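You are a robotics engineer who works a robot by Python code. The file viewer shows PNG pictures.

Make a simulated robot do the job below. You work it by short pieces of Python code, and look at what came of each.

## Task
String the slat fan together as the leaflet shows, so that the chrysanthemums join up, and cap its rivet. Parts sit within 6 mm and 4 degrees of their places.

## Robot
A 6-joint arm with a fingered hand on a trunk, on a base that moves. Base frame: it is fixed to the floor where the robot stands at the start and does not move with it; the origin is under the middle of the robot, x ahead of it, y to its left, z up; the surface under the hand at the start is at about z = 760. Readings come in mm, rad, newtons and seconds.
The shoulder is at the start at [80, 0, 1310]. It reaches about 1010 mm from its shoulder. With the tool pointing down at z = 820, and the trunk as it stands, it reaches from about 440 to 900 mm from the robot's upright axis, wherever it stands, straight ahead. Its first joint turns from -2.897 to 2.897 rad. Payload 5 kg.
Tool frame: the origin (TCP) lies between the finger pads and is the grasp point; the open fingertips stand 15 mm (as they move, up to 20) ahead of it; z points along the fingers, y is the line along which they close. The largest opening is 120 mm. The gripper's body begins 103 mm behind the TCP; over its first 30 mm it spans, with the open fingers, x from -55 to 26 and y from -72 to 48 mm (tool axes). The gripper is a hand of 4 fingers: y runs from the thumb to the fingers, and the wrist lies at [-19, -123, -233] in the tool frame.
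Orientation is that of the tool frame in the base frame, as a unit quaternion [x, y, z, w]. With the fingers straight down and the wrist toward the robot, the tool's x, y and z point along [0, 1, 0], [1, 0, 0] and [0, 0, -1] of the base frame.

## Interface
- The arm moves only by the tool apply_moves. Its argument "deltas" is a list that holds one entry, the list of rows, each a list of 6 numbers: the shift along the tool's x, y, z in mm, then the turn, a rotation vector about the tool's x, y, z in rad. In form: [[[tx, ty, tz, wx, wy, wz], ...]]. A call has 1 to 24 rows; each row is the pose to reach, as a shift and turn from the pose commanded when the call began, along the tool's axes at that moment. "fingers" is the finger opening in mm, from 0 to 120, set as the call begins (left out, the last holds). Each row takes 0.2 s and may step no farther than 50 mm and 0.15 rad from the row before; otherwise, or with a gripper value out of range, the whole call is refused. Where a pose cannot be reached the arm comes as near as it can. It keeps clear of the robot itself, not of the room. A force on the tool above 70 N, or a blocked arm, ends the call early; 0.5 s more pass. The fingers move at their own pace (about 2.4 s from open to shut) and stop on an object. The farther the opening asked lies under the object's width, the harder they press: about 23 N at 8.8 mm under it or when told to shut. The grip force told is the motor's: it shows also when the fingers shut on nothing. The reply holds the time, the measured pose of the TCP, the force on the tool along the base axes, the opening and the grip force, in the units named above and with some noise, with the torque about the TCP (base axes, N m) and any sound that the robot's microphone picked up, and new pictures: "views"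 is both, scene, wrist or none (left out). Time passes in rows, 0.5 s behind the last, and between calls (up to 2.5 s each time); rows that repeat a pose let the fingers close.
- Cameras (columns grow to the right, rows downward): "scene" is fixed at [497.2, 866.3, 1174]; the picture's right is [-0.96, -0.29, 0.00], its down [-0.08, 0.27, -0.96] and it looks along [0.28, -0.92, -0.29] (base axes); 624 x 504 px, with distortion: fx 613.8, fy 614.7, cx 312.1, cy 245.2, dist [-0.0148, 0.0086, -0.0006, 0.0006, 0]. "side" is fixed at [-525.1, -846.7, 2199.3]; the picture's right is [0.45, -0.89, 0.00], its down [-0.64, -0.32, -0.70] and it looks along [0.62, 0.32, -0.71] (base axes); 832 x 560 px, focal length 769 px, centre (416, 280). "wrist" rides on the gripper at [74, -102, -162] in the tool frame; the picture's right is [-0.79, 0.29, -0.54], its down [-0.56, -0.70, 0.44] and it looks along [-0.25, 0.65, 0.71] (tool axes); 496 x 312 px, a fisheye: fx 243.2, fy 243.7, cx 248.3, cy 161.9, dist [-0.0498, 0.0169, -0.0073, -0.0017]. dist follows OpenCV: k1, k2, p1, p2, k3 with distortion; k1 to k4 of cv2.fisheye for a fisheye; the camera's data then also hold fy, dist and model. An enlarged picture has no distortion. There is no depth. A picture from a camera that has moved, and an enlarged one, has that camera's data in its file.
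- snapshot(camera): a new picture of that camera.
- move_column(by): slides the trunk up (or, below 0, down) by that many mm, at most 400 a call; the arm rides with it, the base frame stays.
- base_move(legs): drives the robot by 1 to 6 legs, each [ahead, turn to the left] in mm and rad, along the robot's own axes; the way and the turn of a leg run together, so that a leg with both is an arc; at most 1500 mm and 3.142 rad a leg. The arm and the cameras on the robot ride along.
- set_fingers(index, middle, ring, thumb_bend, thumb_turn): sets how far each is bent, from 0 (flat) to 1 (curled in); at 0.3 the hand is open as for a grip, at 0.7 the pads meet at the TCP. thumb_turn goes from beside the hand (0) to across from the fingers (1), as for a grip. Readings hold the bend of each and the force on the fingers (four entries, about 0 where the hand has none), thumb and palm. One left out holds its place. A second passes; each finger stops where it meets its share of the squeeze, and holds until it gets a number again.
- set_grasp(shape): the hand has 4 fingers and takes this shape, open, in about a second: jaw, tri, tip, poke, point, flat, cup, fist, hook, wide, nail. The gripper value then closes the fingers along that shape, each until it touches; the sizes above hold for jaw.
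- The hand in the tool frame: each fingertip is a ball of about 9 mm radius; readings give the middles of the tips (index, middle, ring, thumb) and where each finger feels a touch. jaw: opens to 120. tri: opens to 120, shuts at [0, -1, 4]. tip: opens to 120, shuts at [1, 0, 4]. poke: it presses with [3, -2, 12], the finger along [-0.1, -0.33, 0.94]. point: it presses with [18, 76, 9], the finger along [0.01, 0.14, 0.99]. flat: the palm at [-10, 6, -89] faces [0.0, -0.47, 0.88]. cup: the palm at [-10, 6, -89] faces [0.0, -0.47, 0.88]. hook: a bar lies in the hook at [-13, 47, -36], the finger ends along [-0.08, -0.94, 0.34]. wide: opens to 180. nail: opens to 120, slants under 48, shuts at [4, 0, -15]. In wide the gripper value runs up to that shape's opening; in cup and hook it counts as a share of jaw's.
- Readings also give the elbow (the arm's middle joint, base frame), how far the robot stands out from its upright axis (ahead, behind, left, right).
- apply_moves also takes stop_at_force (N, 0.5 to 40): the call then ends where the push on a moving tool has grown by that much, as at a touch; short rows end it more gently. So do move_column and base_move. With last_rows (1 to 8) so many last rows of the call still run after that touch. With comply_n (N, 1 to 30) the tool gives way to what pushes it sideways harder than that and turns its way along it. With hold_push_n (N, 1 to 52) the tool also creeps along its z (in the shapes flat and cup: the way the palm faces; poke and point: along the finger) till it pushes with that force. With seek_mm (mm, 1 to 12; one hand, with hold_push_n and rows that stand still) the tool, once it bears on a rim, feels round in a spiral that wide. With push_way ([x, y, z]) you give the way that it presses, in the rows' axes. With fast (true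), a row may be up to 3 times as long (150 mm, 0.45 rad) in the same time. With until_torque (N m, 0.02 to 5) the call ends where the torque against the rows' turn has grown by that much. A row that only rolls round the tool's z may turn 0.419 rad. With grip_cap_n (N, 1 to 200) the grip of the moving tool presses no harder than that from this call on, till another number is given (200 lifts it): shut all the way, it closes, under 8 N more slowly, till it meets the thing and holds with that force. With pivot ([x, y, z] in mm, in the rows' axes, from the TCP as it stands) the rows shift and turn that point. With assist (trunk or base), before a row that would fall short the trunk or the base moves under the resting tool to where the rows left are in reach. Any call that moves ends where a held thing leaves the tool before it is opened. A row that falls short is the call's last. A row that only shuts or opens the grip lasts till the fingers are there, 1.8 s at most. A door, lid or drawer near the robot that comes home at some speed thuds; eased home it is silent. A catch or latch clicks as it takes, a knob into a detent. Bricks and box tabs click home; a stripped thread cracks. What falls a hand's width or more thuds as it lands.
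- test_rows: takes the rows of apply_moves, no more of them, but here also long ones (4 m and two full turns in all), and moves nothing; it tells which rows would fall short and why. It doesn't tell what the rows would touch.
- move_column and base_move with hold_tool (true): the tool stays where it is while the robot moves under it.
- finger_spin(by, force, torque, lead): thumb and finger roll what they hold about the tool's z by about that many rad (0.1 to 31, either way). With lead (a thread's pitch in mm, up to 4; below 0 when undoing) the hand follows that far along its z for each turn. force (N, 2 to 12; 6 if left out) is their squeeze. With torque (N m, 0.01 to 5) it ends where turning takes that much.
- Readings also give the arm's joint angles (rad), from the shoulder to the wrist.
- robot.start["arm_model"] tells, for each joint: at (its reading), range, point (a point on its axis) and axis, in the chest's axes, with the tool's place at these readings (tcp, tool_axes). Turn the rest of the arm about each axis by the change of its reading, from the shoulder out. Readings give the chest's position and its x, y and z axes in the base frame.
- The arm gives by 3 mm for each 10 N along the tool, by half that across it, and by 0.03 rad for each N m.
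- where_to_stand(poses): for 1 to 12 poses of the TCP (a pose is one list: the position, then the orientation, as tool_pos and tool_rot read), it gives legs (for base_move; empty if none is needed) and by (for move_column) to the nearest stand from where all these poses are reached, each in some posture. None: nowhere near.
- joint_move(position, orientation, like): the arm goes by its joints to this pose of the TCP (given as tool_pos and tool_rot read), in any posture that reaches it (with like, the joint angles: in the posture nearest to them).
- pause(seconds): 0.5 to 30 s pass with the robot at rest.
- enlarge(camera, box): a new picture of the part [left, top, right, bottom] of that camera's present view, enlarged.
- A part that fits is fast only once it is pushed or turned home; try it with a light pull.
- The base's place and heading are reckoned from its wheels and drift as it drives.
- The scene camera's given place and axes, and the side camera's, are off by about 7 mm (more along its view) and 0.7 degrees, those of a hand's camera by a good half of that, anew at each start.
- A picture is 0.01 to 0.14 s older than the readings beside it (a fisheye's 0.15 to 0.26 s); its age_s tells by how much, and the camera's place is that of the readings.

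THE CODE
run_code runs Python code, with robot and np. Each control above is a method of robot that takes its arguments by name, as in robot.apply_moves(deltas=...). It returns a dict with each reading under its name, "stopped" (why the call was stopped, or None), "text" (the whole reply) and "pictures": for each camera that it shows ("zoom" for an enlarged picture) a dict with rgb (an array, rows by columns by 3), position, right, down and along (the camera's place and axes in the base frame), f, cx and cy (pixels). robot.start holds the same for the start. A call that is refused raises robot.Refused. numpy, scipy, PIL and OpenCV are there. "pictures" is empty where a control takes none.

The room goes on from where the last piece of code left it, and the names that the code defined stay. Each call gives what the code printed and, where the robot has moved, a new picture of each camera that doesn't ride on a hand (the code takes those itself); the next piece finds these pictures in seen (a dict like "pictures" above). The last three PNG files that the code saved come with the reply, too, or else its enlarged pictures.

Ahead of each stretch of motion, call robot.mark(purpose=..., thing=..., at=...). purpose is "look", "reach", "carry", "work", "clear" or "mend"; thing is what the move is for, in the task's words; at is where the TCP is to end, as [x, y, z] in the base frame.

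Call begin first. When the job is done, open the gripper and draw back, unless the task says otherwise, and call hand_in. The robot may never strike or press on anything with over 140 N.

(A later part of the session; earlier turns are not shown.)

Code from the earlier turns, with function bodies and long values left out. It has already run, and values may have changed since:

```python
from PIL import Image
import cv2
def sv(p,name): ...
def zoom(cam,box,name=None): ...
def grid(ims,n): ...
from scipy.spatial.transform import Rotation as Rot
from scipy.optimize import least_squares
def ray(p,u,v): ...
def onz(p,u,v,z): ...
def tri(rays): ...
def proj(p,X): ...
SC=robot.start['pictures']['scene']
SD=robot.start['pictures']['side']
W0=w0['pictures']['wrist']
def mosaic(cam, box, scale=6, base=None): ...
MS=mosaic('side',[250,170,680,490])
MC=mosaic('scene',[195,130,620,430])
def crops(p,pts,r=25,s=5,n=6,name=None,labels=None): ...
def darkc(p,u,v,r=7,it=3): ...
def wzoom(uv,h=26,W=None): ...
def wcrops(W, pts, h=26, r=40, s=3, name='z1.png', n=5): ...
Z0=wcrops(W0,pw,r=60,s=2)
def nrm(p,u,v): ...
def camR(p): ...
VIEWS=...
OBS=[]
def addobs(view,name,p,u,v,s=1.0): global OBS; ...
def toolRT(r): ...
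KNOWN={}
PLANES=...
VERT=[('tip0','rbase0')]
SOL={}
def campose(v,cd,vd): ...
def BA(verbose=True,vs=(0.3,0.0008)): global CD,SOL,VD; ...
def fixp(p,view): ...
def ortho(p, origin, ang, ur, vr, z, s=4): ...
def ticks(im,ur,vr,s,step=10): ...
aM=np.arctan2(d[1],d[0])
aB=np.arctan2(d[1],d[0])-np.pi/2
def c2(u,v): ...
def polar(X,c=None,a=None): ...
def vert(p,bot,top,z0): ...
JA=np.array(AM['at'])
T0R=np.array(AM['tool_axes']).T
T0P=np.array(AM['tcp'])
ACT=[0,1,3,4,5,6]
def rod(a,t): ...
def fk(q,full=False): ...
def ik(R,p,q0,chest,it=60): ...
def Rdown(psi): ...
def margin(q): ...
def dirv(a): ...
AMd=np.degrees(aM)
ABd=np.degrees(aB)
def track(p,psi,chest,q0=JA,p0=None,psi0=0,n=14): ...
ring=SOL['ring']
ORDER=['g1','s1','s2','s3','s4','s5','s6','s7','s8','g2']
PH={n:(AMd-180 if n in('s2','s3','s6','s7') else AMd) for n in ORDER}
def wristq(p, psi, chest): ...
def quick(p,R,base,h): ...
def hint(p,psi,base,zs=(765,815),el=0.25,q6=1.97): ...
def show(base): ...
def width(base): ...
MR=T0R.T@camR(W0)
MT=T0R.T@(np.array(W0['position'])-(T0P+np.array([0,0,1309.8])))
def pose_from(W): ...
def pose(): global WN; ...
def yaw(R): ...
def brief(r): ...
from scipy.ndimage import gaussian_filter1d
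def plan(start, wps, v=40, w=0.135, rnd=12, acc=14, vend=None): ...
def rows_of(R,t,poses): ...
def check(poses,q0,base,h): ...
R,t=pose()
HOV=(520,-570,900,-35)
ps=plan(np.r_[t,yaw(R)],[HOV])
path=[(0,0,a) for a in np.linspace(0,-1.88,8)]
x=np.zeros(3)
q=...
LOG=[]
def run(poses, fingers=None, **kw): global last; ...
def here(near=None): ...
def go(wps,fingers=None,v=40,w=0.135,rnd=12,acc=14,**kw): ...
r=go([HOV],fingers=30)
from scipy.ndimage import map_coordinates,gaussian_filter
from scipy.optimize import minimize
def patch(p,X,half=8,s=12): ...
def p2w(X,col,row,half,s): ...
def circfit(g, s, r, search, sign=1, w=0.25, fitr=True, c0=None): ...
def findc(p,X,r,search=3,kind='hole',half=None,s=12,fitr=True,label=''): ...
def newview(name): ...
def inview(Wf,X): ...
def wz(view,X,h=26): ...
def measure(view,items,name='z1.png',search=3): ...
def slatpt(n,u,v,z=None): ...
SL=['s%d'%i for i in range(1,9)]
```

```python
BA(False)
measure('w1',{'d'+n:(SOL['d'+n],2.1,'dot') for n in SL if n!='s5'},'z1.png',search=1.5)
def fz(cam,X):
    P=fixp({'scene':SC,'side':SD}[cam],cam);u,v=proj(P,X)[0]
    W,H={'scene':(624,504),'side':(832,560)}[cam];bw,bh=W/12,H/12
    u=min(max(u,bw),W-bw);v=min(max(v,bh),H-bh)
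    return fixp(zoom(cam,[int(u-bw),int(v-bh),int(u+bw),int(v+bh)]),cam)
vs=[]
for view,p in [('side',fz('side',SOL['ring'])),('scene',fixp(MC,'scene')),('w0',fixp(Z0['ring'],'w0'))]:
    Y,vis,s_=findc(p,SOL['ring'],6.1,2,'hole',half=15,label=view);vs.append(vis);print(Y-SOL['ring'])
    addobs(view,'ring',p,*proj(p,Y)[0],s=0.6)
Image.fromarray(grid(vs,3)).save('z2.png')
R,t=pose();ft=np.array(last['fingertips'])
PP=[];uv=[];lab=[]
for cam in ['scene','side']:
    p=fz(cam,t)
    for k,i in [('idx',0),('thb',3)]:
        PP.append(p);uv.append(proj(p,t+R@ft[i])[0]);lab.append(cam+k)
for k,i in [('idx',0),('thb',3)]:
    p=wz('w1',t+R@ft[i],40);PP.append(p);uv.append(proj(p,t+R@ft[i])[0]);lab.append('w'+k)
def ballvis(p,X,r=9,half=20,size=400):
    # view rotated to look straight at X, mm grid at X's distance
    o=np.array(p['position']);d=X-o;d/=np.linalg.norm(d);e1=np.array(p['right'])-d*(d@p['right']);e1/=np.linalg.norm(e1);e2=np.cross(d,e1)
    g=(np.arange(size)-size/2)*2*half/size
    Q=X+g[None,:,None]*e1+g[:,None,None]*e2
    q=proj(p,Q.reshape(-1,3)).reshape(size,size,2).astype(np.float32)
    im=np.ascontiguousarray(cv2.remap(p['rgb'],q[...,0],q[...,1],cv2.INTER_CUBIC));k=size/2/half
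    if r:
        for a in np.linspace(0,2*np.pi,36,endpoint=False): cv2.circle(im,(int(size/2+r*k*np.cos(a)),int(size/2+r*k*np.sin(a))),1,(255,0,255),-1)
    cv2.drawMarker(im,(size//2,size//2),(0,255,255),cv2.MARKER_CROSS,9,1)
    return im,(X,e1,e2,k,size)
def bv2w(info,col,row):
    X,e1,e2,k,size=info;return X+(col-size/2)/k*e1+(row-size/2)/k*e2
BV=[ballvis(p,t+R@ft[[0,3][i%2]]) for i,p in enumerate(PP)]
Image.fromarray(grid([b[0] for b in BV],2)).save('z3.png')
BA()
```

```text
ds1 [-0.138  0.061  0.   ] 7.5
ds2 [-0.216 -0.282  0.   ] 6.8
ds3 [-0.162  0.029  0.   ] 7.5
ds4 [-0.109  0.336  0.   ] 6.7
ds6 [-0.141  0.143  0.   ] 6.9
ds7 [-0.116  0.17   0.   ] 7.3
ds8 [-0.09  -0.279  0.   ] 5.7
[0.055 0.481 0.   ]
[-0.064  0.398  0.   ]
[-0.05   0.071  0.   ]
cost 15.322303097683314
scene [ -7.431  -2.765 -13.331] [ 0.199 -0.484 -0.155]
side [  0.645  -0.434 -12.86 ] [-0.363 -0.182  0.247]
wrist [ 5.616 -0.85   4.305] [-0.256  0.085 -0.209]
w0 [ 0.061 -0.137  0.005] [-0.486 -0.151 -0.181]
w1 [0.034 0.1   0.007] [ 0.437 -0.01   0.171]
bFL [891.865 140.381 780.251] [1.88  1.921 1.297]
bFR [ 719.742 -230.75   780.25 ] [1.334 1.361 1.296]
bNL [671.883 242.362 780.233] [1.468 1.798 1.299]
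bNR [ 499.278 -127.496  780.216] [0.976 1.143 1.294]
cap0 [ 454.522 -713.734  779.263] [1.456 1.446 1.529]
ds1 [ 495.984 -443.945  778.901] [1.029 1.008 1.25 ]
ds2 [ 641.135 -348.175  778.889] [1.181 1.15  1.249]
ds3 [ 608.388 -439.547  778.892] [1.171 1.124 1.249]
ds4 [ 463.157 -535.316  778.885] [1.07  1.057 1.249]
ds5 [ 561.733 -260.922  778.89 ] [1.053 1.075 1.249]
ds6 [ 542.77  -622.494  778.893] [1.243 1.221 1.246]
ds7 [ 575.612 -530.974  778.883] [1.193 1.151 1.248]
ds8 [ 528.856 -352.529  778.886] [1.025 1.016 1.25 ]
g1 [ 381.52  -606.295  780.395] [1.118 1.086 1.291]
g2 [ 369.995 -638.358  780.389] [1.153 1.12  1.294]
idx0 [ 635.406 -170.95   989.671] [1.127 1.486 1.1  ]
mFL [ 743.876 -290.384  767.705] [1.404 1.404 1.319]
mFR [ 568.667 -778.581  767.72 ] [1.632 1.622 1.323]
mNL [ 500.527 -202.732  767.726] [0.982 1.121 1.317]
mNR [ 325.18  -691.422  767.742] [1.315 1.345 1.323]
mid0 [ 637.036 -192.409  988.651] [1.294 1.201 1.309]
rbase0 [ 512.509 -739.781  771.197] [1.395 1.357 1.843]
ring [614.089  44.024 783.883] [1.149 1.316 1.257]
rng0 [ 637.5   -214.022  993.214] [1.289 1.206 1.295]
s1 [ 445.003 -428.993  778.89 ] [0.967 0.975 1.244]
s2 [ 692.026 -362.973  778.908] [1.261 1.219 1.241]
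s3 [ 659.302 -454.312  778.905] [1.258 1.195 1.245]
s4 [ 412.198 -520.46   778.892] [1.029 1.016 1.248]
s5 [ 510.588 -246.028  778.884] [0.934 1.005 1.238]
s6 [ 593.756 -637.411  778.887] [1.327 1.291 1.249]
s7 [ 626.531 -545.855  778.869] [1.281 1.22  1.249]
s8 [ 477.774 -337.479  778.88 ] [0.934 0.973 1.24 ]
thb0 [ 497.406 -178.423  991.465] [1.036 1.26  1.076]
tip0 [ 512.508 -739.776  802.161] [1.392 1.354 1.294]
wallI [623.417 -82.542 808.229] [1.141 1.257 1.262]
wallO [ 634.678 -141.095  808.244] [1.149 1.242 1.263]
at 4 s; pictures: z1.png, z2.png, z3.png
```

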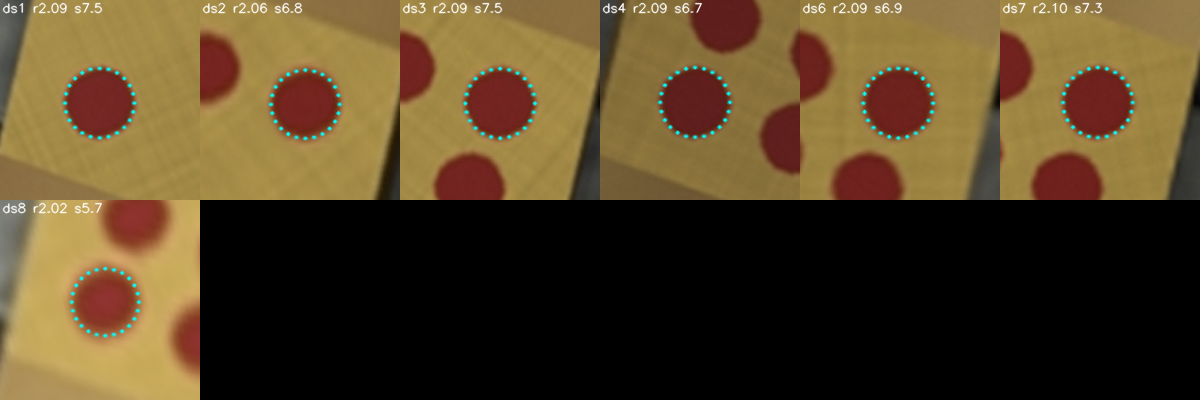

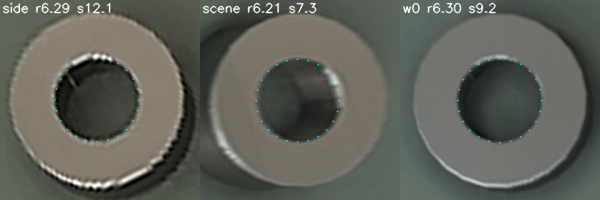

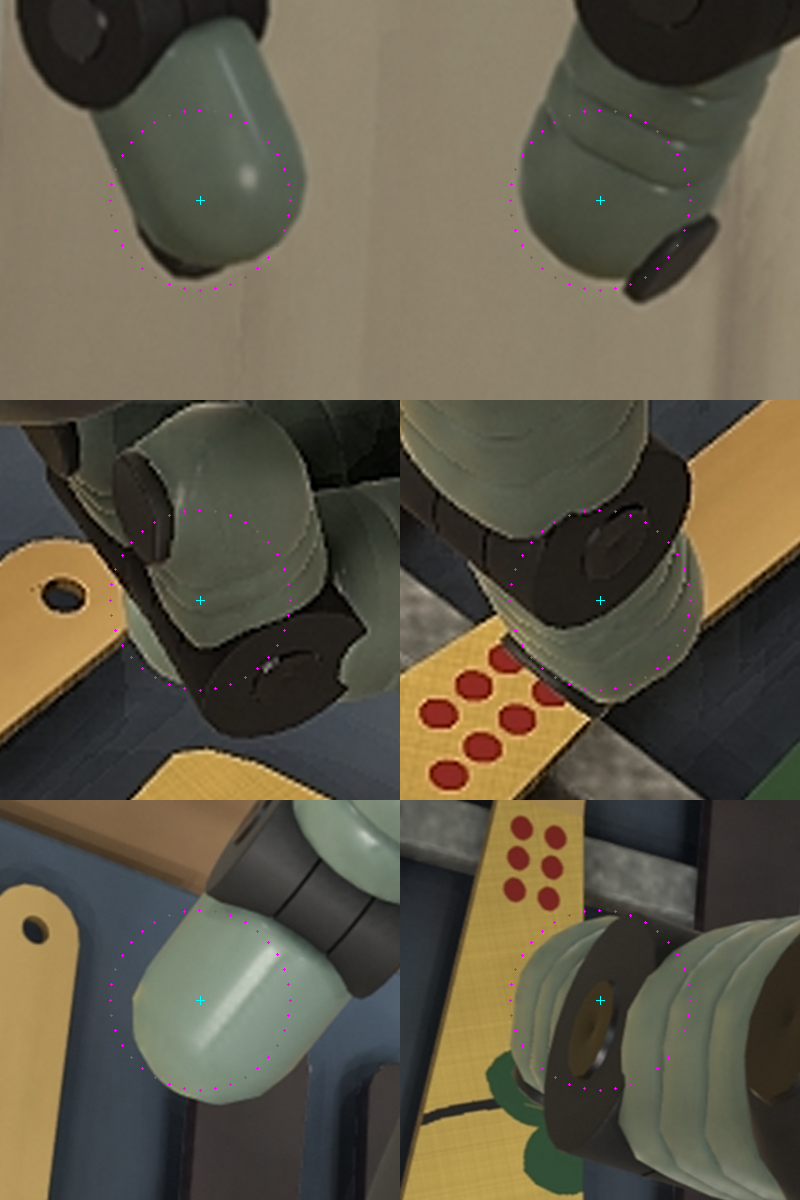

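```python
KNOWN['idx1']=(t+R@ft[0],1.0);KNOWN['thb1']=(t+R@ft[3],1.0)
for view,n,i,cr in [('scene','idx1',0,(222,183)),('scene','thb1',1,(204,194)),('w1','idx1',4,(216,220))]:
    addobs(view,n,PP[i],*proj(PP[i],bv2w(BV[i][1],*cr))[0],s=3 if view=='w1' else 1.5)
BA(False)
robot.mark(purpose='reach',thing='rivet',at=[513,-740,795])
r=robot.base_move(legs=[[0,-1.88],[222,1.08]],hold_tool=True)
print(r['text']);R,t=pose();print(t,yaw(R))
```

```text
time: 28.5
tool_pos: [484.0, -600.8, 898.7]
tool_rot: [0.9, 0.436, -0.002, -0.001]
wrist_force: [-0.2, 0.8, -0.1]
wrist_torque: [0.04, -0.01, 0.01]
gripper_width: 28.2
gripper_force: 0.0
shape: tip
bend: [0.6, 0.93, 0.95, 0.61, 1.0]
finger forces: [0.0, 0.1, 0.1, 0.1, 0.0, 0.0]
fingertips: [[1.5, 23.0, 5.8], [-12.2, -3.9, -56.2], [-32.5, -7.8, -66.0], [-0.2, -24.9, 4.6]]
joint angles: [-0.15, 0.23, 0.0, 2.115, 0.038, -1.703, -0.047]
elbow: [175.0, -358.7, 921.7]
trunk travel left (down, up): [-589.0, 251.0]
robot x, y, heading: [25.6, -214.6, -0.88]
stands out: [647.0, 296.0, 338.0, 338.0]
chest position: [26.3, -211.3, 1310.3]
chest axes: [[0.6367, -0.7711, 0.0], [0.7711, 0.6367, -0.0001], [0.0001, 0.0, 1.0]]
[ 483.389 -602.029  898.526] -38.34150292100754
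at 28 s; pictures: scene, side
```

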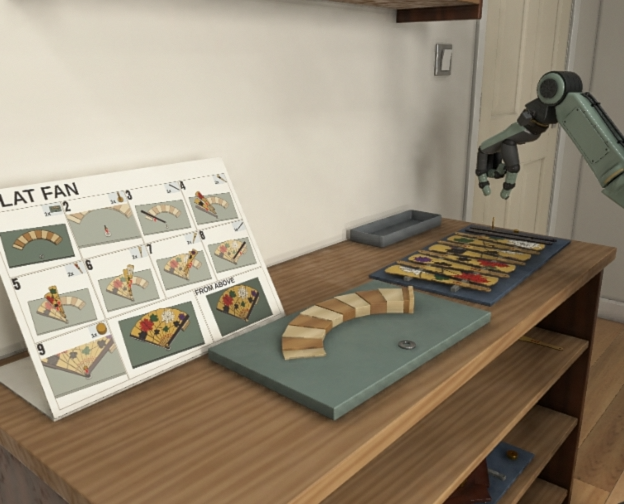

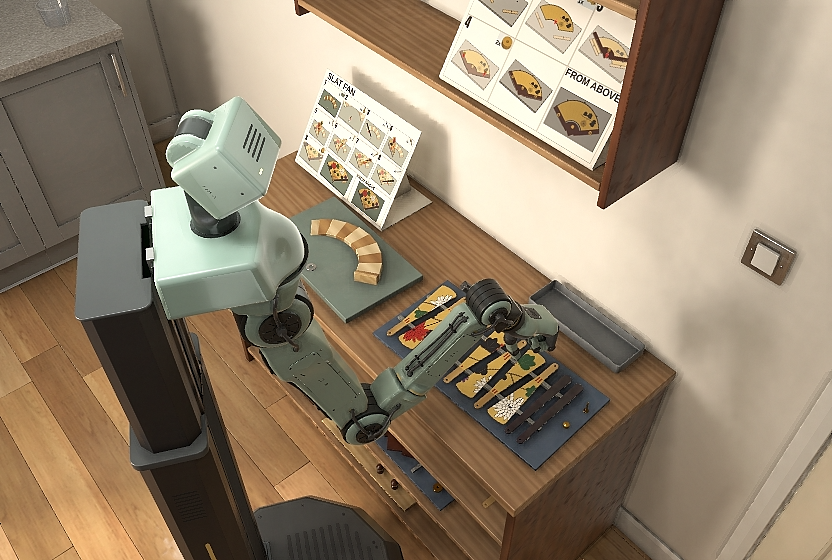

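```python
Wf=newview('w2')
im=ortho(Wf,SOL['s7'],aM,(-120,120),(-250,120),778.9,3)
Image.fromarray(ticks(im,(-120,120),(-250,120),3,20)).save('z1.png')
for n in ['s2','s3','s7','s6']:
    d=SOL[n]-SOL['s7'];print(n,d@dirv(AMd),d@dirv(AMd-90))
```

```text
s2 -0.30925015345719203 -194.36947702905525
s3 -0.17024526550907498 -97.29775810801036
s7 0.0 0.0
s6 0.1697996638809174 97.33199495040299
at 28 s; pictures: z1.png
```

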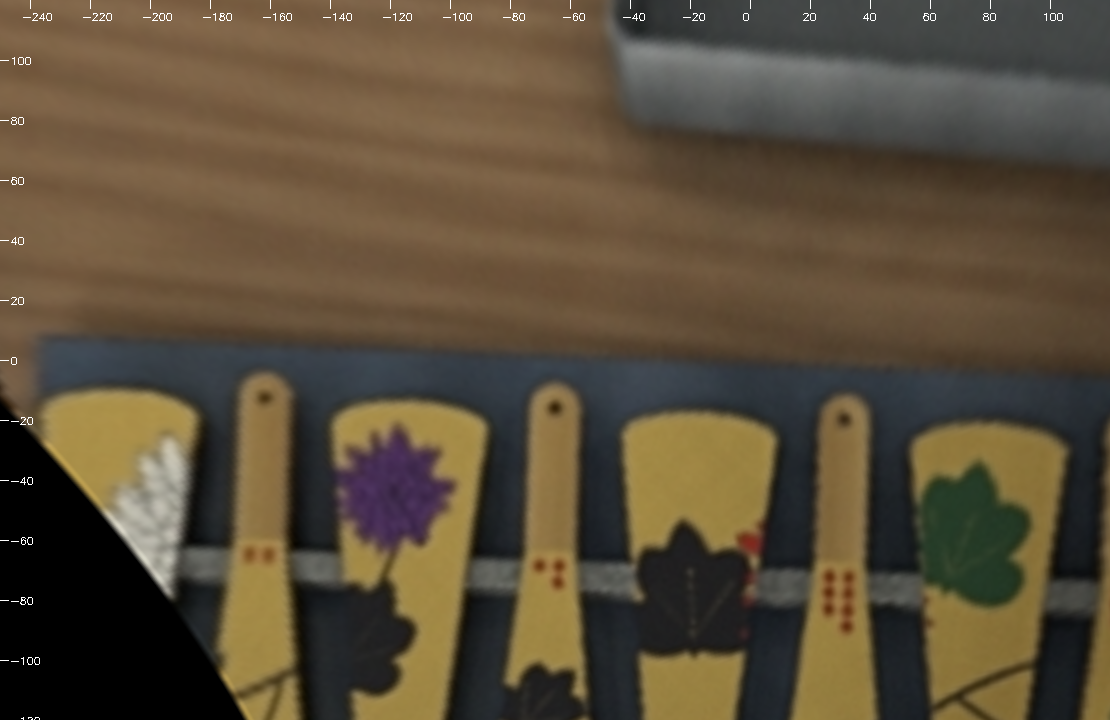

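```python
PRE={'scene','side','w0','w1'};PREK=set(KNOWN)
def Rz(a): return np.array([[np.cos(a),-np.sin(a),0],[np.sin(a),np.cos(a),0],[0,0,1]])
def Gapply(G,X): return Rz(G[2])@X+np.array([G[0],G[1],0])
A=np.array([SOL['s2'],SOL['s7']]);B=np.array([SOL['s7']+u*dirv(AMd)+v*dirv(AMd-90) for u,v in[(-12.3,-162),(-19.3,31.3)]])
th=np.arctan2(*(B[1]-B[0])[1::-1])-np.arctan2(*(A[1]-A[0])[1::-1]);tt=B.mean(0)-Rz(th)@A.mean(0)
GG=np.array([tt[0],tt[1],th]);print(GG)
SOL={k:Gapply(GG,v) for k,v in SOL.items()}
def campose(v,cd,vd,G=None):
    G=GG if G is None else G
    V=VIEWS[v];d=cd[V['cam']]
    R=V['R']@Rot.from_rotvec(d[3:6]).as_matrix();t=V['t']+V['R']@d[:3]
    if v in vd:
        e=vd[v];R=Rot.from_rotvec(e[3:]).as_matrix()@R;t=t+e[:3]
    if v in PRE: R=Rz(G[2])@R;t=Gapply(G,t)
    return R,t
from scipy.sparse import lil_matrix
INTOOL={}  # name -> (view, offset in tool frame, sigma)
def BA(verbose=True,vs=(0.25,0.0006),show=None):
    global SOL,CD,VD,GG,aM,aB,AMd,ABd,ring,PH
    pts=sorted({o[1] for o in OBS});wv=[v for v in VIEWS if VIEWS[v]['cam']=='wrist']
    X0=[]
    for n in pts:
        if n in SOL: X0.append(SOL[n]);continue
        if n in KNOWN: X0.append(KNOWN[n][0]);continue
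        rs=[]
        for o in OBS:
            if o[1]==n:
                R,t=campose(o[0],CD,VD);d=R@np.r_[o[2],1];rs.append((t,d/np.linalg.norm(d)))
        X0.append(tri(rs)[0] if len(rs)>1 else rs[0][0]+rs[0][1]*(780-rs[0][0][2])/rs[0][1][2])
    X0=np.array(X0);ix={n:i for i,n in enumerate(pts)};vl=list(VIEWS);vi={v:i for i,v in enumerate(vl)}
    sc=np.array([1,1,1,.001,.001,.001]);n0=21+6*len(wv)
    ov=np.array([vi[o[0]] for o in OBS]);op=np.array([ix[o[1]] for o in OBS]);oxy=np.array([o[2] for o in OBS]);osg=np.array([o[3] for o in OBS])
    def un(x):
        cd={c:x[6*i:6*i+6]*sc for i,c in enumerate(['scene','side','wrist'])}
        vd={v:x[21+6*i:27+6*i]*sc for i,v in enumerate(wv)}
        return cd,vd,x[18:21]*[1,1,.001],x[n0:].reshape(-1,3)
    def res(x,det=False):
        cd,vd,G,X=un(x);P=[campose(v,cd,vd,G) for v in vl]
        Rs=np.array([p[0] for p in P]);ts=np.array([p[1] for p in P])
        c=np.einsum('ni,nij->nj',X[op]-ts[ov],Rs[ov]);e=(c[:,:2]/c[:,2:]-oxy)/osg[:,None]
        if det: return e
        r=[e.ravel()]
        for c in['scene','side']: r.append(cd[c]/np.array([6,6,12,.008,.008,.008]))
        r.append(cd['wrist']/np.array([4,4,5,.005,.005,.005]))
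        for v in wv: r.append(vd[v]/np.array([vs[0]]*3+[vs[1]]*3))
        for n,(k,s) in KNOWN.items():
            if n in ix: r.append((X[ix[n]]-(Gapply(G,k) if n in PREK else k))/s)
        for pl in PLANES:
            z=np.array([X[ix[n],2] for n in pl if n in ix])
            if len(z)>1: r.append((z-z.mean())/0.1)
        for a,b in VERT:
            if a in ix and b in ix: r.append((X[ix[a],:2]-X[ix[b],:2])/0.1)
        r.append((X[:,2]-X0[:,2])/300)
        return np.concatenate(r)
    x=np.concatenate([CD[c]/sc for c in['scene','side','wrist']]+[GG/[1,1,.001]]+[VD.get(v,np.zeros(6))/sc for v in wv]+[X0.ravel()])
    s=least_squares(res,x,loss='soft_l1',f_scale=2,max_nfev=40)
    CD,VD,GG,X=un(s.x);SOL.update(dict(zip(pts,X)))
    d=SOL['s5']-SOL['s4']+SOL['s2']-SOL['s6'];aM=np.arctan2(d[1],d[0])-np.pi/2
    d=SOL['bNL']-SOL['bNR']+SOL['bFL']-SOL['bFR'];aB=np.arctan2(d[1],d[0])-np.pi/2
    AMd,ABd=np.degrees([aM,aB]);ring=SOL['ring']
    PH={n:(AMd-180 if n in('s2','s3','s6','s7') else AMd) for n in ORDER}
    if verbose:
        cov=np.linalg.inv(s.jac.T@s.jac);sd=np.sqrt(np.diag(cov))[n0:].reshape(-1,3)
        print('cost',s.cost,'G',GG,'aM,aB',AMd,ABd)
        for c in CD: print(c,CD[c][:3],np.degrees(CD[c][3:]))
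        for v in list(VD)[-4:]: print(v,VD[v][:3],VD[v][3:]*1000)
        for n in (show or ['ring','tip0','cap0','g1','s1','s2']): print(n,SOL[n],sd[ix[n]])
        for o,r in zip(OBS,res(s.x,True)):
            if np.abs(r).max()>2.5: print('res',o[0],o[1],r)
measure('w2',{**{n:(SOL[n],2.42,'hole') for n in ['s2','s3','s7','s6','s1']},**{'d'+n:(SOL['d'+n],2.1,'dot') for n in SL if n!='s5'}},search=2)
BA()
BASE=(26.3,-211.3,-0.8806)
show(BASE)
```

```text
[-7.856 -0.065 -0.038]
s2 [ 0.076 -0.829  0.   ] 9.4
s3 [-0.312 -0.922  0.   ] 10.6
s7 [-0.491 -0.633  0.   ] 10.2
s6 [-0.662 -0.204  0.   ] 10.4
s1 [-0.042 -0.624  0.   ] 11.3
ds1 [-0.167 -0.718  0.   ] 7.6
ds2 [ 0.211 -0.708  0.   ] 6.7
ds3 [-0.082 -0.749  0.   ] 7.6
ds4 [-0.211 -0.586  0.   ] 6.5
ds6 [-0.429 -0.31   0.   ] 6.9
ds7 [-0.358 -0.664  0.   ] 7.5
ds8 [ 0.133 -0.568  0.   ] 5.6
cost 19.644793383918874 G [-7.309 -0.339 -0.039] aM,aB -21.91756851166611 -27.151765170317837
scene [ -7.949  -2.087 -15.506] [ 0.188 -0.53  -0.159]
side [  1.435   0.004 -14.066] [-0.342 -0.21   0.213]
wrist [ 4.757 -1.66   4.696] [-0.238  0.132 -0.273]
w0 [ 0.024 -0.071 -0.001] [-0.174 -0.046 -0.152]
w1 [ 0.027  0.053 -0.122] [0.993 0.062 0.154]
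w2 [-0.     0.     0.128] [-0.757 -0.006 -0.   ]
ring [608.804  20.676 782.975] [1.204 1.198 0.849]
tip0 [ 477.092 -759.735  801.173] [0.922 1.018 0.829]
cap0 [ 420.061 -731.451  778.241] [1.079 1.175 1.144]
g1 [ 351.114 -621.148  779.383] [0.762 0.844 0.816]
s1 [ 421.462 -446.189  777.91 ] [0.707 0.791 0.783]
s2 [ 671.229 -389.555  777.929] [0.966 1.039 0.781]
base (26.3, -211.3, -0.8806) clear 360.182
    g1 A ((1380, 1420), (1060, 1140))  B ((1240, 1550), (1150, 1250))
    s1 A ((1360, 1520), (1060, 1210))  B ((1350, 1550), (1160, 1210))
    s2 A ((1400, 1520), (1060, 1290))  B ((1280, 1530), None)
    s3 A ((1370, 1550), (1060, 1360))  B ((1330, 1520), None)
    s4 A ((1380, 1480), (1060, 1420))  B ((1300, 1550), None)
    s5 A ((1260, 1540), (1060, 1480))  B ((1410, 1500), None)
    s6 A ((1260, 1550), (1060, 1520))  B ((1380, 1440), None)
    s7 A ((1320, 1550), (1060, 1550))  B ((1370, 1490), None)
    s8 A ((1320, 1540), (1080, 1550))  B ((1400, 1540), None)
    g2 A ((1370, 1390), (1100, 1550))  B ((1220, 1550), None)
    riv [(-90, (1110, 1550)), (-50, (1070, 1550)), (-20, (1070, 1530)), (10, (1130, 1460))]
at 28 s; pictures: z1.png
```

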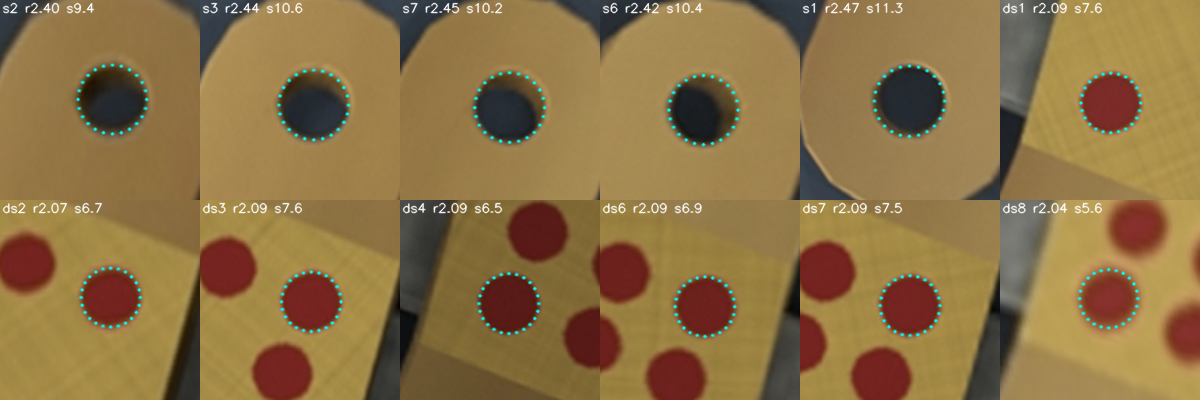

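```python
def tcp_for(X,psi,off): return np.r_[np.array(X)-Rdown(psi)@np.array(off,float),psi]
PSI=-30
g=tcp_for(SOL['tip0'],PSI,[0.7,-0.7,0]);print(g)
robot.mark(purpose='reach',thing='rivet',at=[float(g[0]),float(g[1]),797.0])
r=go([(g[0],g[1],850,PSI),(g[0],g[1],822,PSI)],fingers=24,rnd=25)
Wf=newview('w3');R,t=pose();ft=np.array(last['fingertips']);print(ft)
pw=wz('w3',SOL['tip0']+[0,0,-5],45);pc_=fz('scene',SOL['tip0']);ps_=fz('side',SOL['tip0'])
BV=[ballvis(p,SOL['tip0'],0,40,600) for p in(pw,pc_,ps_)]
Image.fromarray(grid([b[0] for b in BV],3)).save('z1.png')
Image.fromarray(WN['rgb']).resize((992,624),Image.LANCZOS).save('z2.png')
```

```text
[ 477.348 -760.691  801.173  -30.   ]
t 30.5 stop None pos [477.9, -760.9, 823.1] F [-0.2, -0.9, -0.4] w 26.0 gf 0.0 q [ 0.119  0.415  1.573  0.281 -1.405 -0.44 ] chest [26.1, -211.3, 1310.3]
   at [ 476.941 -760.936  823.766] yaw -30.14 tilt [-0.114 -0.089]
[[  0.8  20.9   3.5]
 [-11.   -3.8 -55.9]
 [-32.5  -7.8 -66. ]
 [  0.3 -21.6   3.3]]
at 30 s; pictures: scene, side, z1.png, z2.png
```

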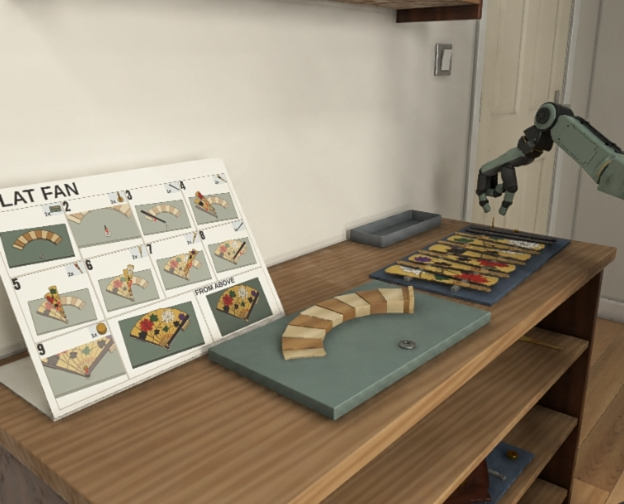

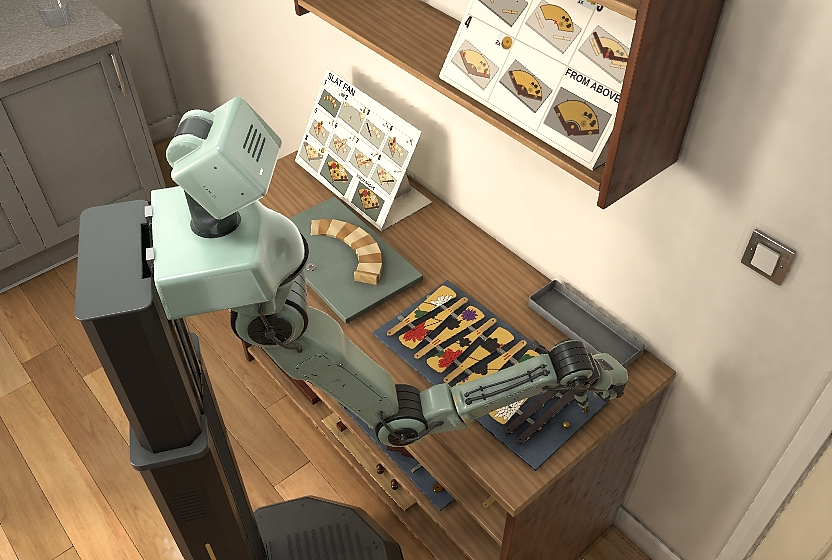

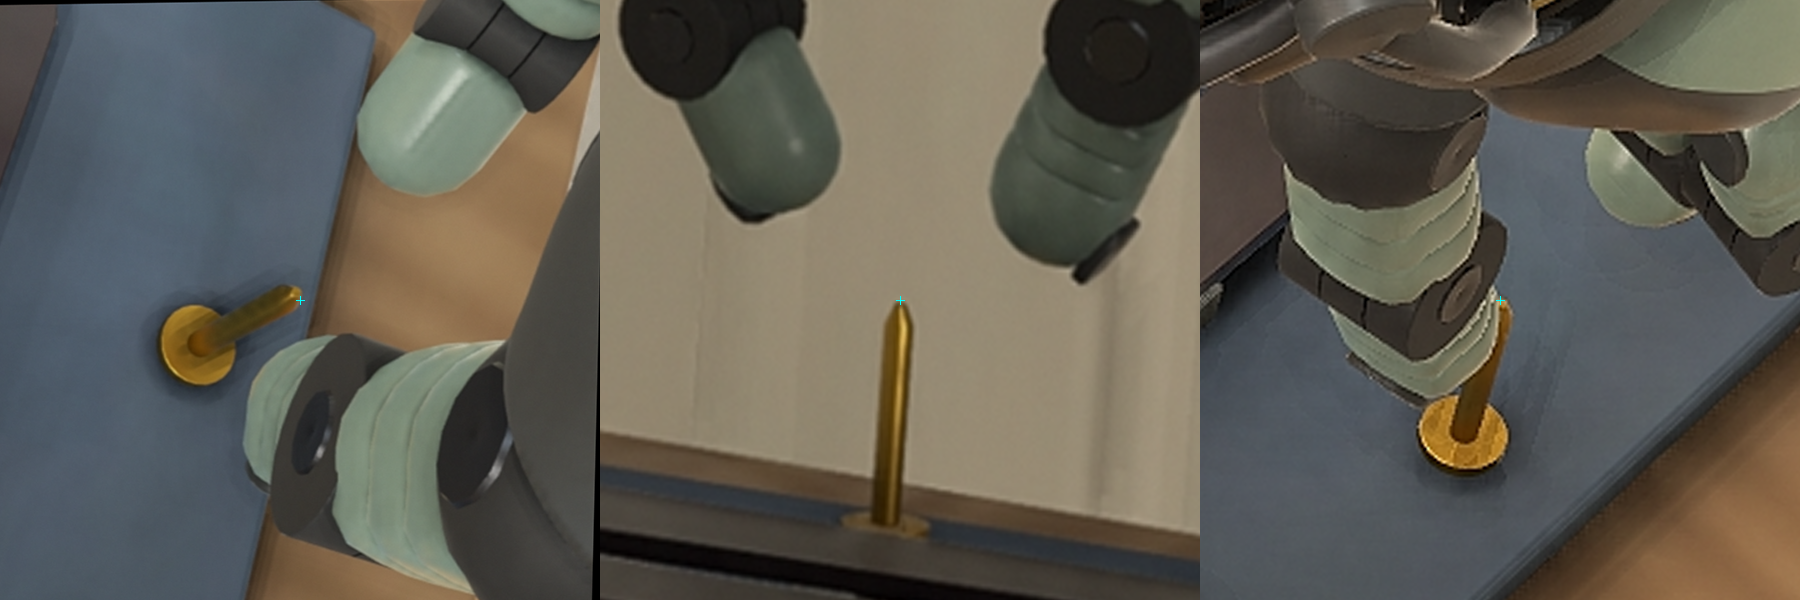

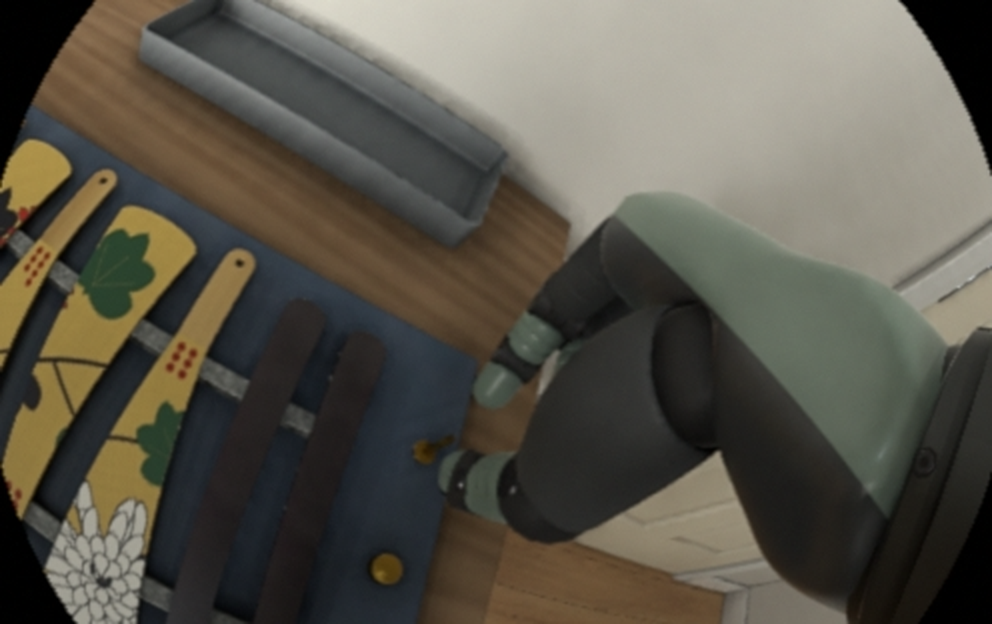

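```python
addobs('w3','tip0',pw,*proj(pw,bv2w(BV[0][1],298,290))[0],s=1.5)
addobs('w3','mFR',pw,*proj(pw,bv2w(BV[0][1],372,35))[0],s=4)
KNOWN['idx3']=(t+R@ft[0],1.0);KNOWN['thb3']=(t+R@ft[3],1.0)
addobs('w3','idx3',pw,*proj(pw,bv2w(BV[0][1],420,133))[0],s=3)
addobs('scene','idx3',pc_,*proj(pc_,bv2w(BV[1][1],179,151))[0],s=1.5)
addobs('scene','thb3',pc_,*proj(pc_,bv2w(BV[1][1],457,201))[0],s=1.5)
addobs('side','idx3',ps_,*proj(ps_,bv2w(BV[2][1],448,163))[0],s=1.5)
measure('w3',{**{n:(SOL[n],2.42,'hole') for n in ['s7','s6']},**{'d'+n:(SOL['d'+n],2.1,'dot') for n in ['s6','s7']},'rbase0':(SOL['rbase0'],5.9,'disc')},search=2)
measure('side',{'rbase0':(SOL['rbase0'],5.9,'disc')},'z2.png',search=1)
BA(show=['tip0','rbase0','cap0','ring','mFR','s6','g2','idx3','thb3'])
print(R.T@(SOL['tip0']-t),R.T@(SOL['idx3']-t),R.T@(SOL['thb3']-t))
p=wz('w3',SOL['cap0'],26);Image.fromarray(ballvis(p,SOL['cap0'],0,15,450)[0]).save('z3.png')
```

```text
s7 [2.812 1.984 0.   ] 10.8
s6 [2.346 1.387 0.   ] 11.7
ds6 [1.893 1.57  0.   ] 7.9
ds7 [2.392 2.193 0.   ] 7.5
rbase0 [1.227 0.233 0.   ] 9.9
rbase0 [-0.023 -0.237  0.   ] 10.2
cost 36.016224351731566 G [-7.033 -0.342 -0.039] aM,aB -21.82013831076844 -27.028340732502084
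scene [ -5.071  -2.274 -11.383] [ 0.219 -0.582 -0.211]
side [ 4.756 -0.403 -8.405] [-0.345 -0.335  0.165]
wrist [ 4.503 -1.399  4.157] [-0.168  0.095 -0.371]
w0 [-0.016 -0.271  0.039] [-0.571  0.051 -0.425]
w1 [0.12  0.193 0.103] [ 1.692 -0.299  0.164]
w2 [0.323 0.216 0.321] [-0.273 -0.664 -0.003]
w3 [-0.22  -0.28  -0.689] [-0.483  0.68   0.27 ]
tip0 [ 477.237 -758.017  802.998] [0.568 0.682 0.658]
rbase0 [ 477.194 -758.043  772.31 ] [0.566 0.681 0.711]
cap0 [ 420.6   -729.77   780.054] [0.869 0.963 1.018]
ring [607.628  20.133 784.509] [1.09  1.077 0.707]
mFR [ 531.808 -798.674  768.5  ] [0.83  0.952 0.717]
s6 [ 562.308 -658.563  779.583] [0.578 0.684 0.613]
g2 [ 339.147 -651.59   781.148] [0.582 0.659 0.64 ]
idx3 [ 494.57  -770.136  819.319] [0.63  0.707 0.683]
thb3 [ 458.064 -749.676  819.799] [0.667 0.992 0.725]
[ 2.722 -1.19  20.763] [ 0.906 19.869  4.427] [  0.269 -21.974   3.987]
at 30 s; pictures: z1.png, z2.png, z3.png
```

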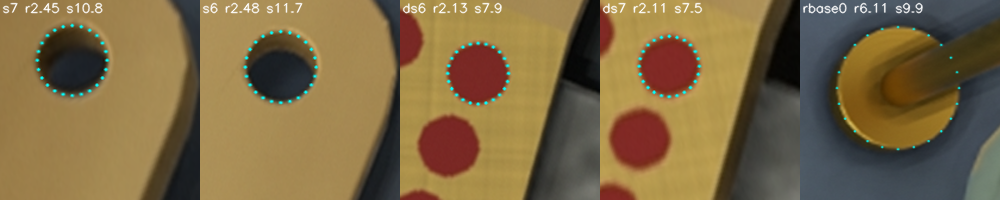

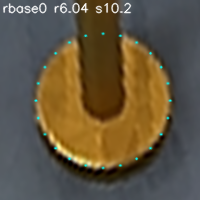

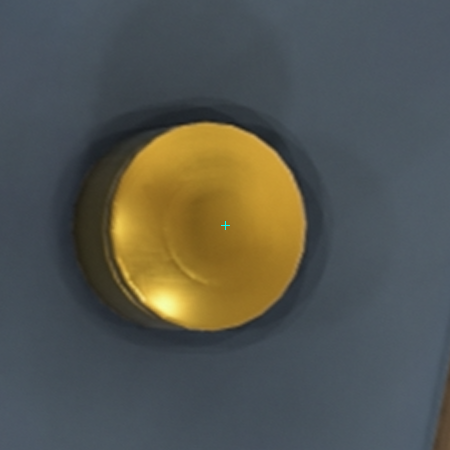

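```python
TOOLP={}
def nomtool(v):
    V=VIEWS[v];R=V['R']@MR.T;return R,V['t']-R@MT
def truetool(v,vd=None,G=None):
    vd=VD if vd is None else vd;G=GG if G is None else G
    R,t=nomtool(v);c=VIEWS[v]['t']
    if v in vd:
        e=vd[v];E=Rot.from_rotvec(e[3:]).as_matrix();R=E@R;t=E@(t-c)+c+e[:3]
    if v in PRE: R=Rz(G[2])@R;t=Gapply(G,t)
    return R,t
for n in list(KNOWN):
    v='w'+n[-1];R_,t_=nomtool(v);INTOOL[n]=(v,R_.T@(KNOWN[n][0]-t_),KNOWN[n][1]*0.8)
KNOWN={}
import inspect
def BA(verbose=True,vs=(0.7,0.002),show=None):
    global SOL,CD,VD,GG,aM,aB,AMd,ABd,ring,PH
    pts=sorted({o[1] for o in OBS});wv=[v for v in VIEWS if VIEWS[v]['cam']=='wrist']
    X0=[]
    for n in pts:
        if n in SOL: X0.append(SOL[n]);continue
        if n in INTOOL: R,t=truetool(INTOOL[n][0]);X0.append(t+R@INTOOL[n][1]);continue
        rs=[]
        for o in OBS:
            if o[1]==n:
                R,t=campose(o[0],CD,VD);d=R@np.r_[o[2],1];rs.append((t,d/np.linalg.norm(d)))
        X0.append(tri(rs)[0] if len(rs)>1 else rs[0][0]+rs[0][1]*(780-rs[0][0][2])/rs[0][1][2])
    X0=np.array(X0);ix={n:i for i,n in enumerate(pts)};vl=list(VIEWS);vi={v:i for i,v in enumerate(vl)}
    sc=np.array([1,1,1,.001,.001,.001]);n0=21+6*len(wv)
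    ov=np.array([vi[o[0]] for o in OBS]);op=np.array([ix[o[1]] for o in OBS]);oxy=np.array([o[2] for o in OBS]);osg=np.array([o[3] for o in OBS])
    def un(x):
        cd={c:x[6*i:6*i+6]*sc for i,c in enumerate(['scene','side','wrist'])}
        vd={v:x[21+6*i:27+6*i]*sc for i,v in enumerate(wv)}
        return cd,vd,x[18:21]*[1,1,.001],x[n0:].reshape(-1,3)
    def res(x,det=False):
        cd,vd,G,X=un(x);P=[campose(v,cd,vd,G) for v in vl]
        Rs=np.array([p[0] for p in P]);ts=np.array([p[1] for p in P])
        c=np.einsum('ni,nij->nj',X[op]-ts[ov],Rs[ov]);e=(c[:,:2]/c[:,2:]-oxy)/osg[:,None]
        if det: return e
        r=[e.ravel()]
        for c in['scene','side']: r.append(cd[c]/np.array([6,6,12,.008,.008,.008]))
        r.append(cd['wrist']/np.array([4,4,5,.005,.005,.005]))
        for v in wv: r.append(vd[v]/np.array([vs[0]]*3+[vs[1]]*3))
        for n,(v,k,s) in INTOOL.items():
            if n in ix:
                R,t=truetool(v,vd,G);r.append((X[ix[n]]-t-R@k)/s)
        for pl in PLANES:
            z=np.array([X[ix[n],2] for n in pl if n in ix])
            if len(z)>1: r.append((z-z.mean())/0.1)
        for a,b in VERT:
            if a in ix and b in ix: r.append((X[ix[a],:2]-X[ix[b],:2])/0.1)
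        r.append((X[:,2]-X0[:,2])/300)
        return np.concatenate(r)
    x=np.concatenate([CD[c]/sc for c in['scene','side','wrist']]+[GG/[1,1,.001]]+[VD.get(v,np.zeros(6))/sc for v in wv]+[X0.ravel()])
    s=least_squares(res,x,loss='soft_l1',f_scale=2,max_nfev=30)
    CD,VD,GG,X=un(s.x);SOL.update(dict(zip(pts,X)))
    d=SOL['s5']-SOL['s4']+SOL['s2']-SOL['s6'];aM=np.arctan2(d[1],d[0])-np.pi/2
    d=SOL['bNL']-SOL['bNR']+SOL['bFL']-SOL['bFR'];aB=np.arctan2(d[1],d[0])-np.pi/2
    AMd,ABd=np.degrees([aM,aB]);ring=SOL['ring']
    PH={n:(AMd-180 if n in('s2','s3','s6','s7') else AMd) for n in ORDER}
    if verbose:
        cov=np.linalg.inv(s.jac.T@s.jac);sd=np.sqrt(np.diag(cov))[n0:].reshape(-1,3)
        print('cost',s.cost,'G',GG,'aM,aB',AMd,ABd)
        for c in CD: print(c,CD[c][:3],np.degrees(CD[c][3:]))
        for v in list(VD)[-4:]: print(v,VD[v][:3],VD[v][3:]*1000)
        for n in (show or ['ring','tip0','cap0','g1','s1','s2']): print(n,SOL[n],sd[ix[n]])
        for o,r in zip(OBS,res(s.x,True)):
            if np.abs(r).max()>2.5: print('res',o[0],o[1],r)
BA(show=['tip0','rbase0','cap0','ring','mFR','s6','g2'])
Rt,tt=truetool('w3');print(tt-t)
for n in['tip0','rbase0','idx3','thb3']: print(n,Rt.T@(SOL[n]-tt))
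```

```text
cost 20.94768804072669 G [-6.591 -0.984 -0.04 ] aM,aB -21.94161198373721 -27.17484317396408
scene [-6.553 -2.877 -9.476] [ 0.194 -0.522 -0.17 ]
side [ 2.627  0.909 -5.296] [-0.31  -0.242  0.206]
wrist [ 4.929 -1.591  5.61 ] [-0.211  0.091 -0.283]
w0 [-0.161 -0.391 -0.066] [-1.631 -0.085 -1.082]
w1 [0.094 0.392 0.41 ] [3.254 0.417 0.425]
w2 [0.334 0.368 0.405] [-1.157 -0.809 -0.485]
w3 [-0.334 -0.368 -0.913] [-0.096  0.963  0.871]
tip0 [ 477.601 -758.736  802.474] [0.816 0.887 0.756]
rbase0 [ 477.578 -758.763  771.766] [0.817 0.886 0.835]
cap0 [ 420.948 -730.434  779.61 ] [1.045 1.122 1.092]
ring [609.121  17.854 784.19 ] [1.949 1.914 0.808]
mFR [ 531.943 -799.387  768.13 ] [1.045 1.122 0.829]
s6 [ 562.549 -659.623  779.227] [0.787 0.864 0.731]
g2 [ 339.694 -652.202  780.726] [0.857 0.925 0.753]
[-0.389 -0.339 -0.951]
tip0 [ 2.782 -0.33  20.334]
rbase0 [ 2.837 -0.284 51.042]
idx3 [ 0.891 20.531  3.964]
thb3 [  0.415 -21.516   3.582]
at 30 s; pictures: none, as the robot has not moved
```

```python
def ease(n): s=np.arange(1,n+1)/n;return s*s*(3-2*s)*0.7+0.3*s
def rel(d,n,fingers=None,w=(0,0,0),hold=0,lin=False,**kw):
    global last
    e=np.arange(1,n+1)/n if lin else ease(n)
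    rows=[[float(x) for x in np.r_[np.array(d)*s,np.array(w)*s]] for s in list(e)+[1]*hold]
    a=dict(deltas=[rows],**kw)
    if fingers is not None:a['fingers']=float(fingers)
    last=robot.apply_moves(**a);R,t=pose();brief(last);print('   at',t,'yaw %.2f'%yaw(R),'tilt',np.degrees(R[:2,2]));return last
r=rel([2.1,0.2,25.5],4,fingers=14)
Wf=newview('w4');R,t=pose();ft=np.array(last['fingertips']);print(ft)
measure('w4',{**{n:(SOL[n],2.42,'hole') for n in ['s7','s6']},**{'d'+n:(SOL['d'+n],2.1,'dot') for n in ['s6','s7']},'rbase0':(SOL['rbase0'],5.9,'disc')},'z2.png',search=2.5)
BA(False);Rt,tt=truetool('w4');print(tt-t)
for n in['tip0','rbase0']: print(n,Rt.T@(SOL[n]-tt))
X=SOL['tip0']-[0,0,10]
pw=wz('w4',X,45);pc_=fz('scene',X);ps_=fz('side',X)
BV=[ballvis(p,X,0,30,600) for p in(pw,pc_,ps_)]
Image.fromarray(grid([b[0] for b in BV],3)).save('z1.png')
```

```text
t 31.7 stop None pos [478.8, -758.2, 796.2] F [-0.1, -0.1, 0.2] w 17.0 gf 6.1 q [ 0.113  0.396  1.527  0.281 -1.342 -0.456] chest [26.2, -211.5, 1310.3]
   at [ 478.153 -760.014  797.6  ] yaw -30.14 tilt [-0.247 -0.115]
[[  3.2   9.5   1.9]
 [-11.9  -4.2 -57.4]
 [-33.2  -7.6 -68.4]
 [  0.6 -10.2   1.4]]
s7 [ 0.238 -0.572  0.   ] 11.2
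s6 [-0.028 -0.66   0.   ] 12.0
ds6 [ 0.097 -0.61   0.   ] 8.1
ds7 [ 0.369 -0.394  0.   ] 4.9
rbase0 [ 0.   -0.45  0.  ] 5.8
[-0.001  0.319  0.12 ]
tip0 [ 0.323 -0.806 -4.678]
rbase0 [ 0.434 -0.74  26.041]
at 32 s; pictures: scene, side, z2.png, z1.png
```

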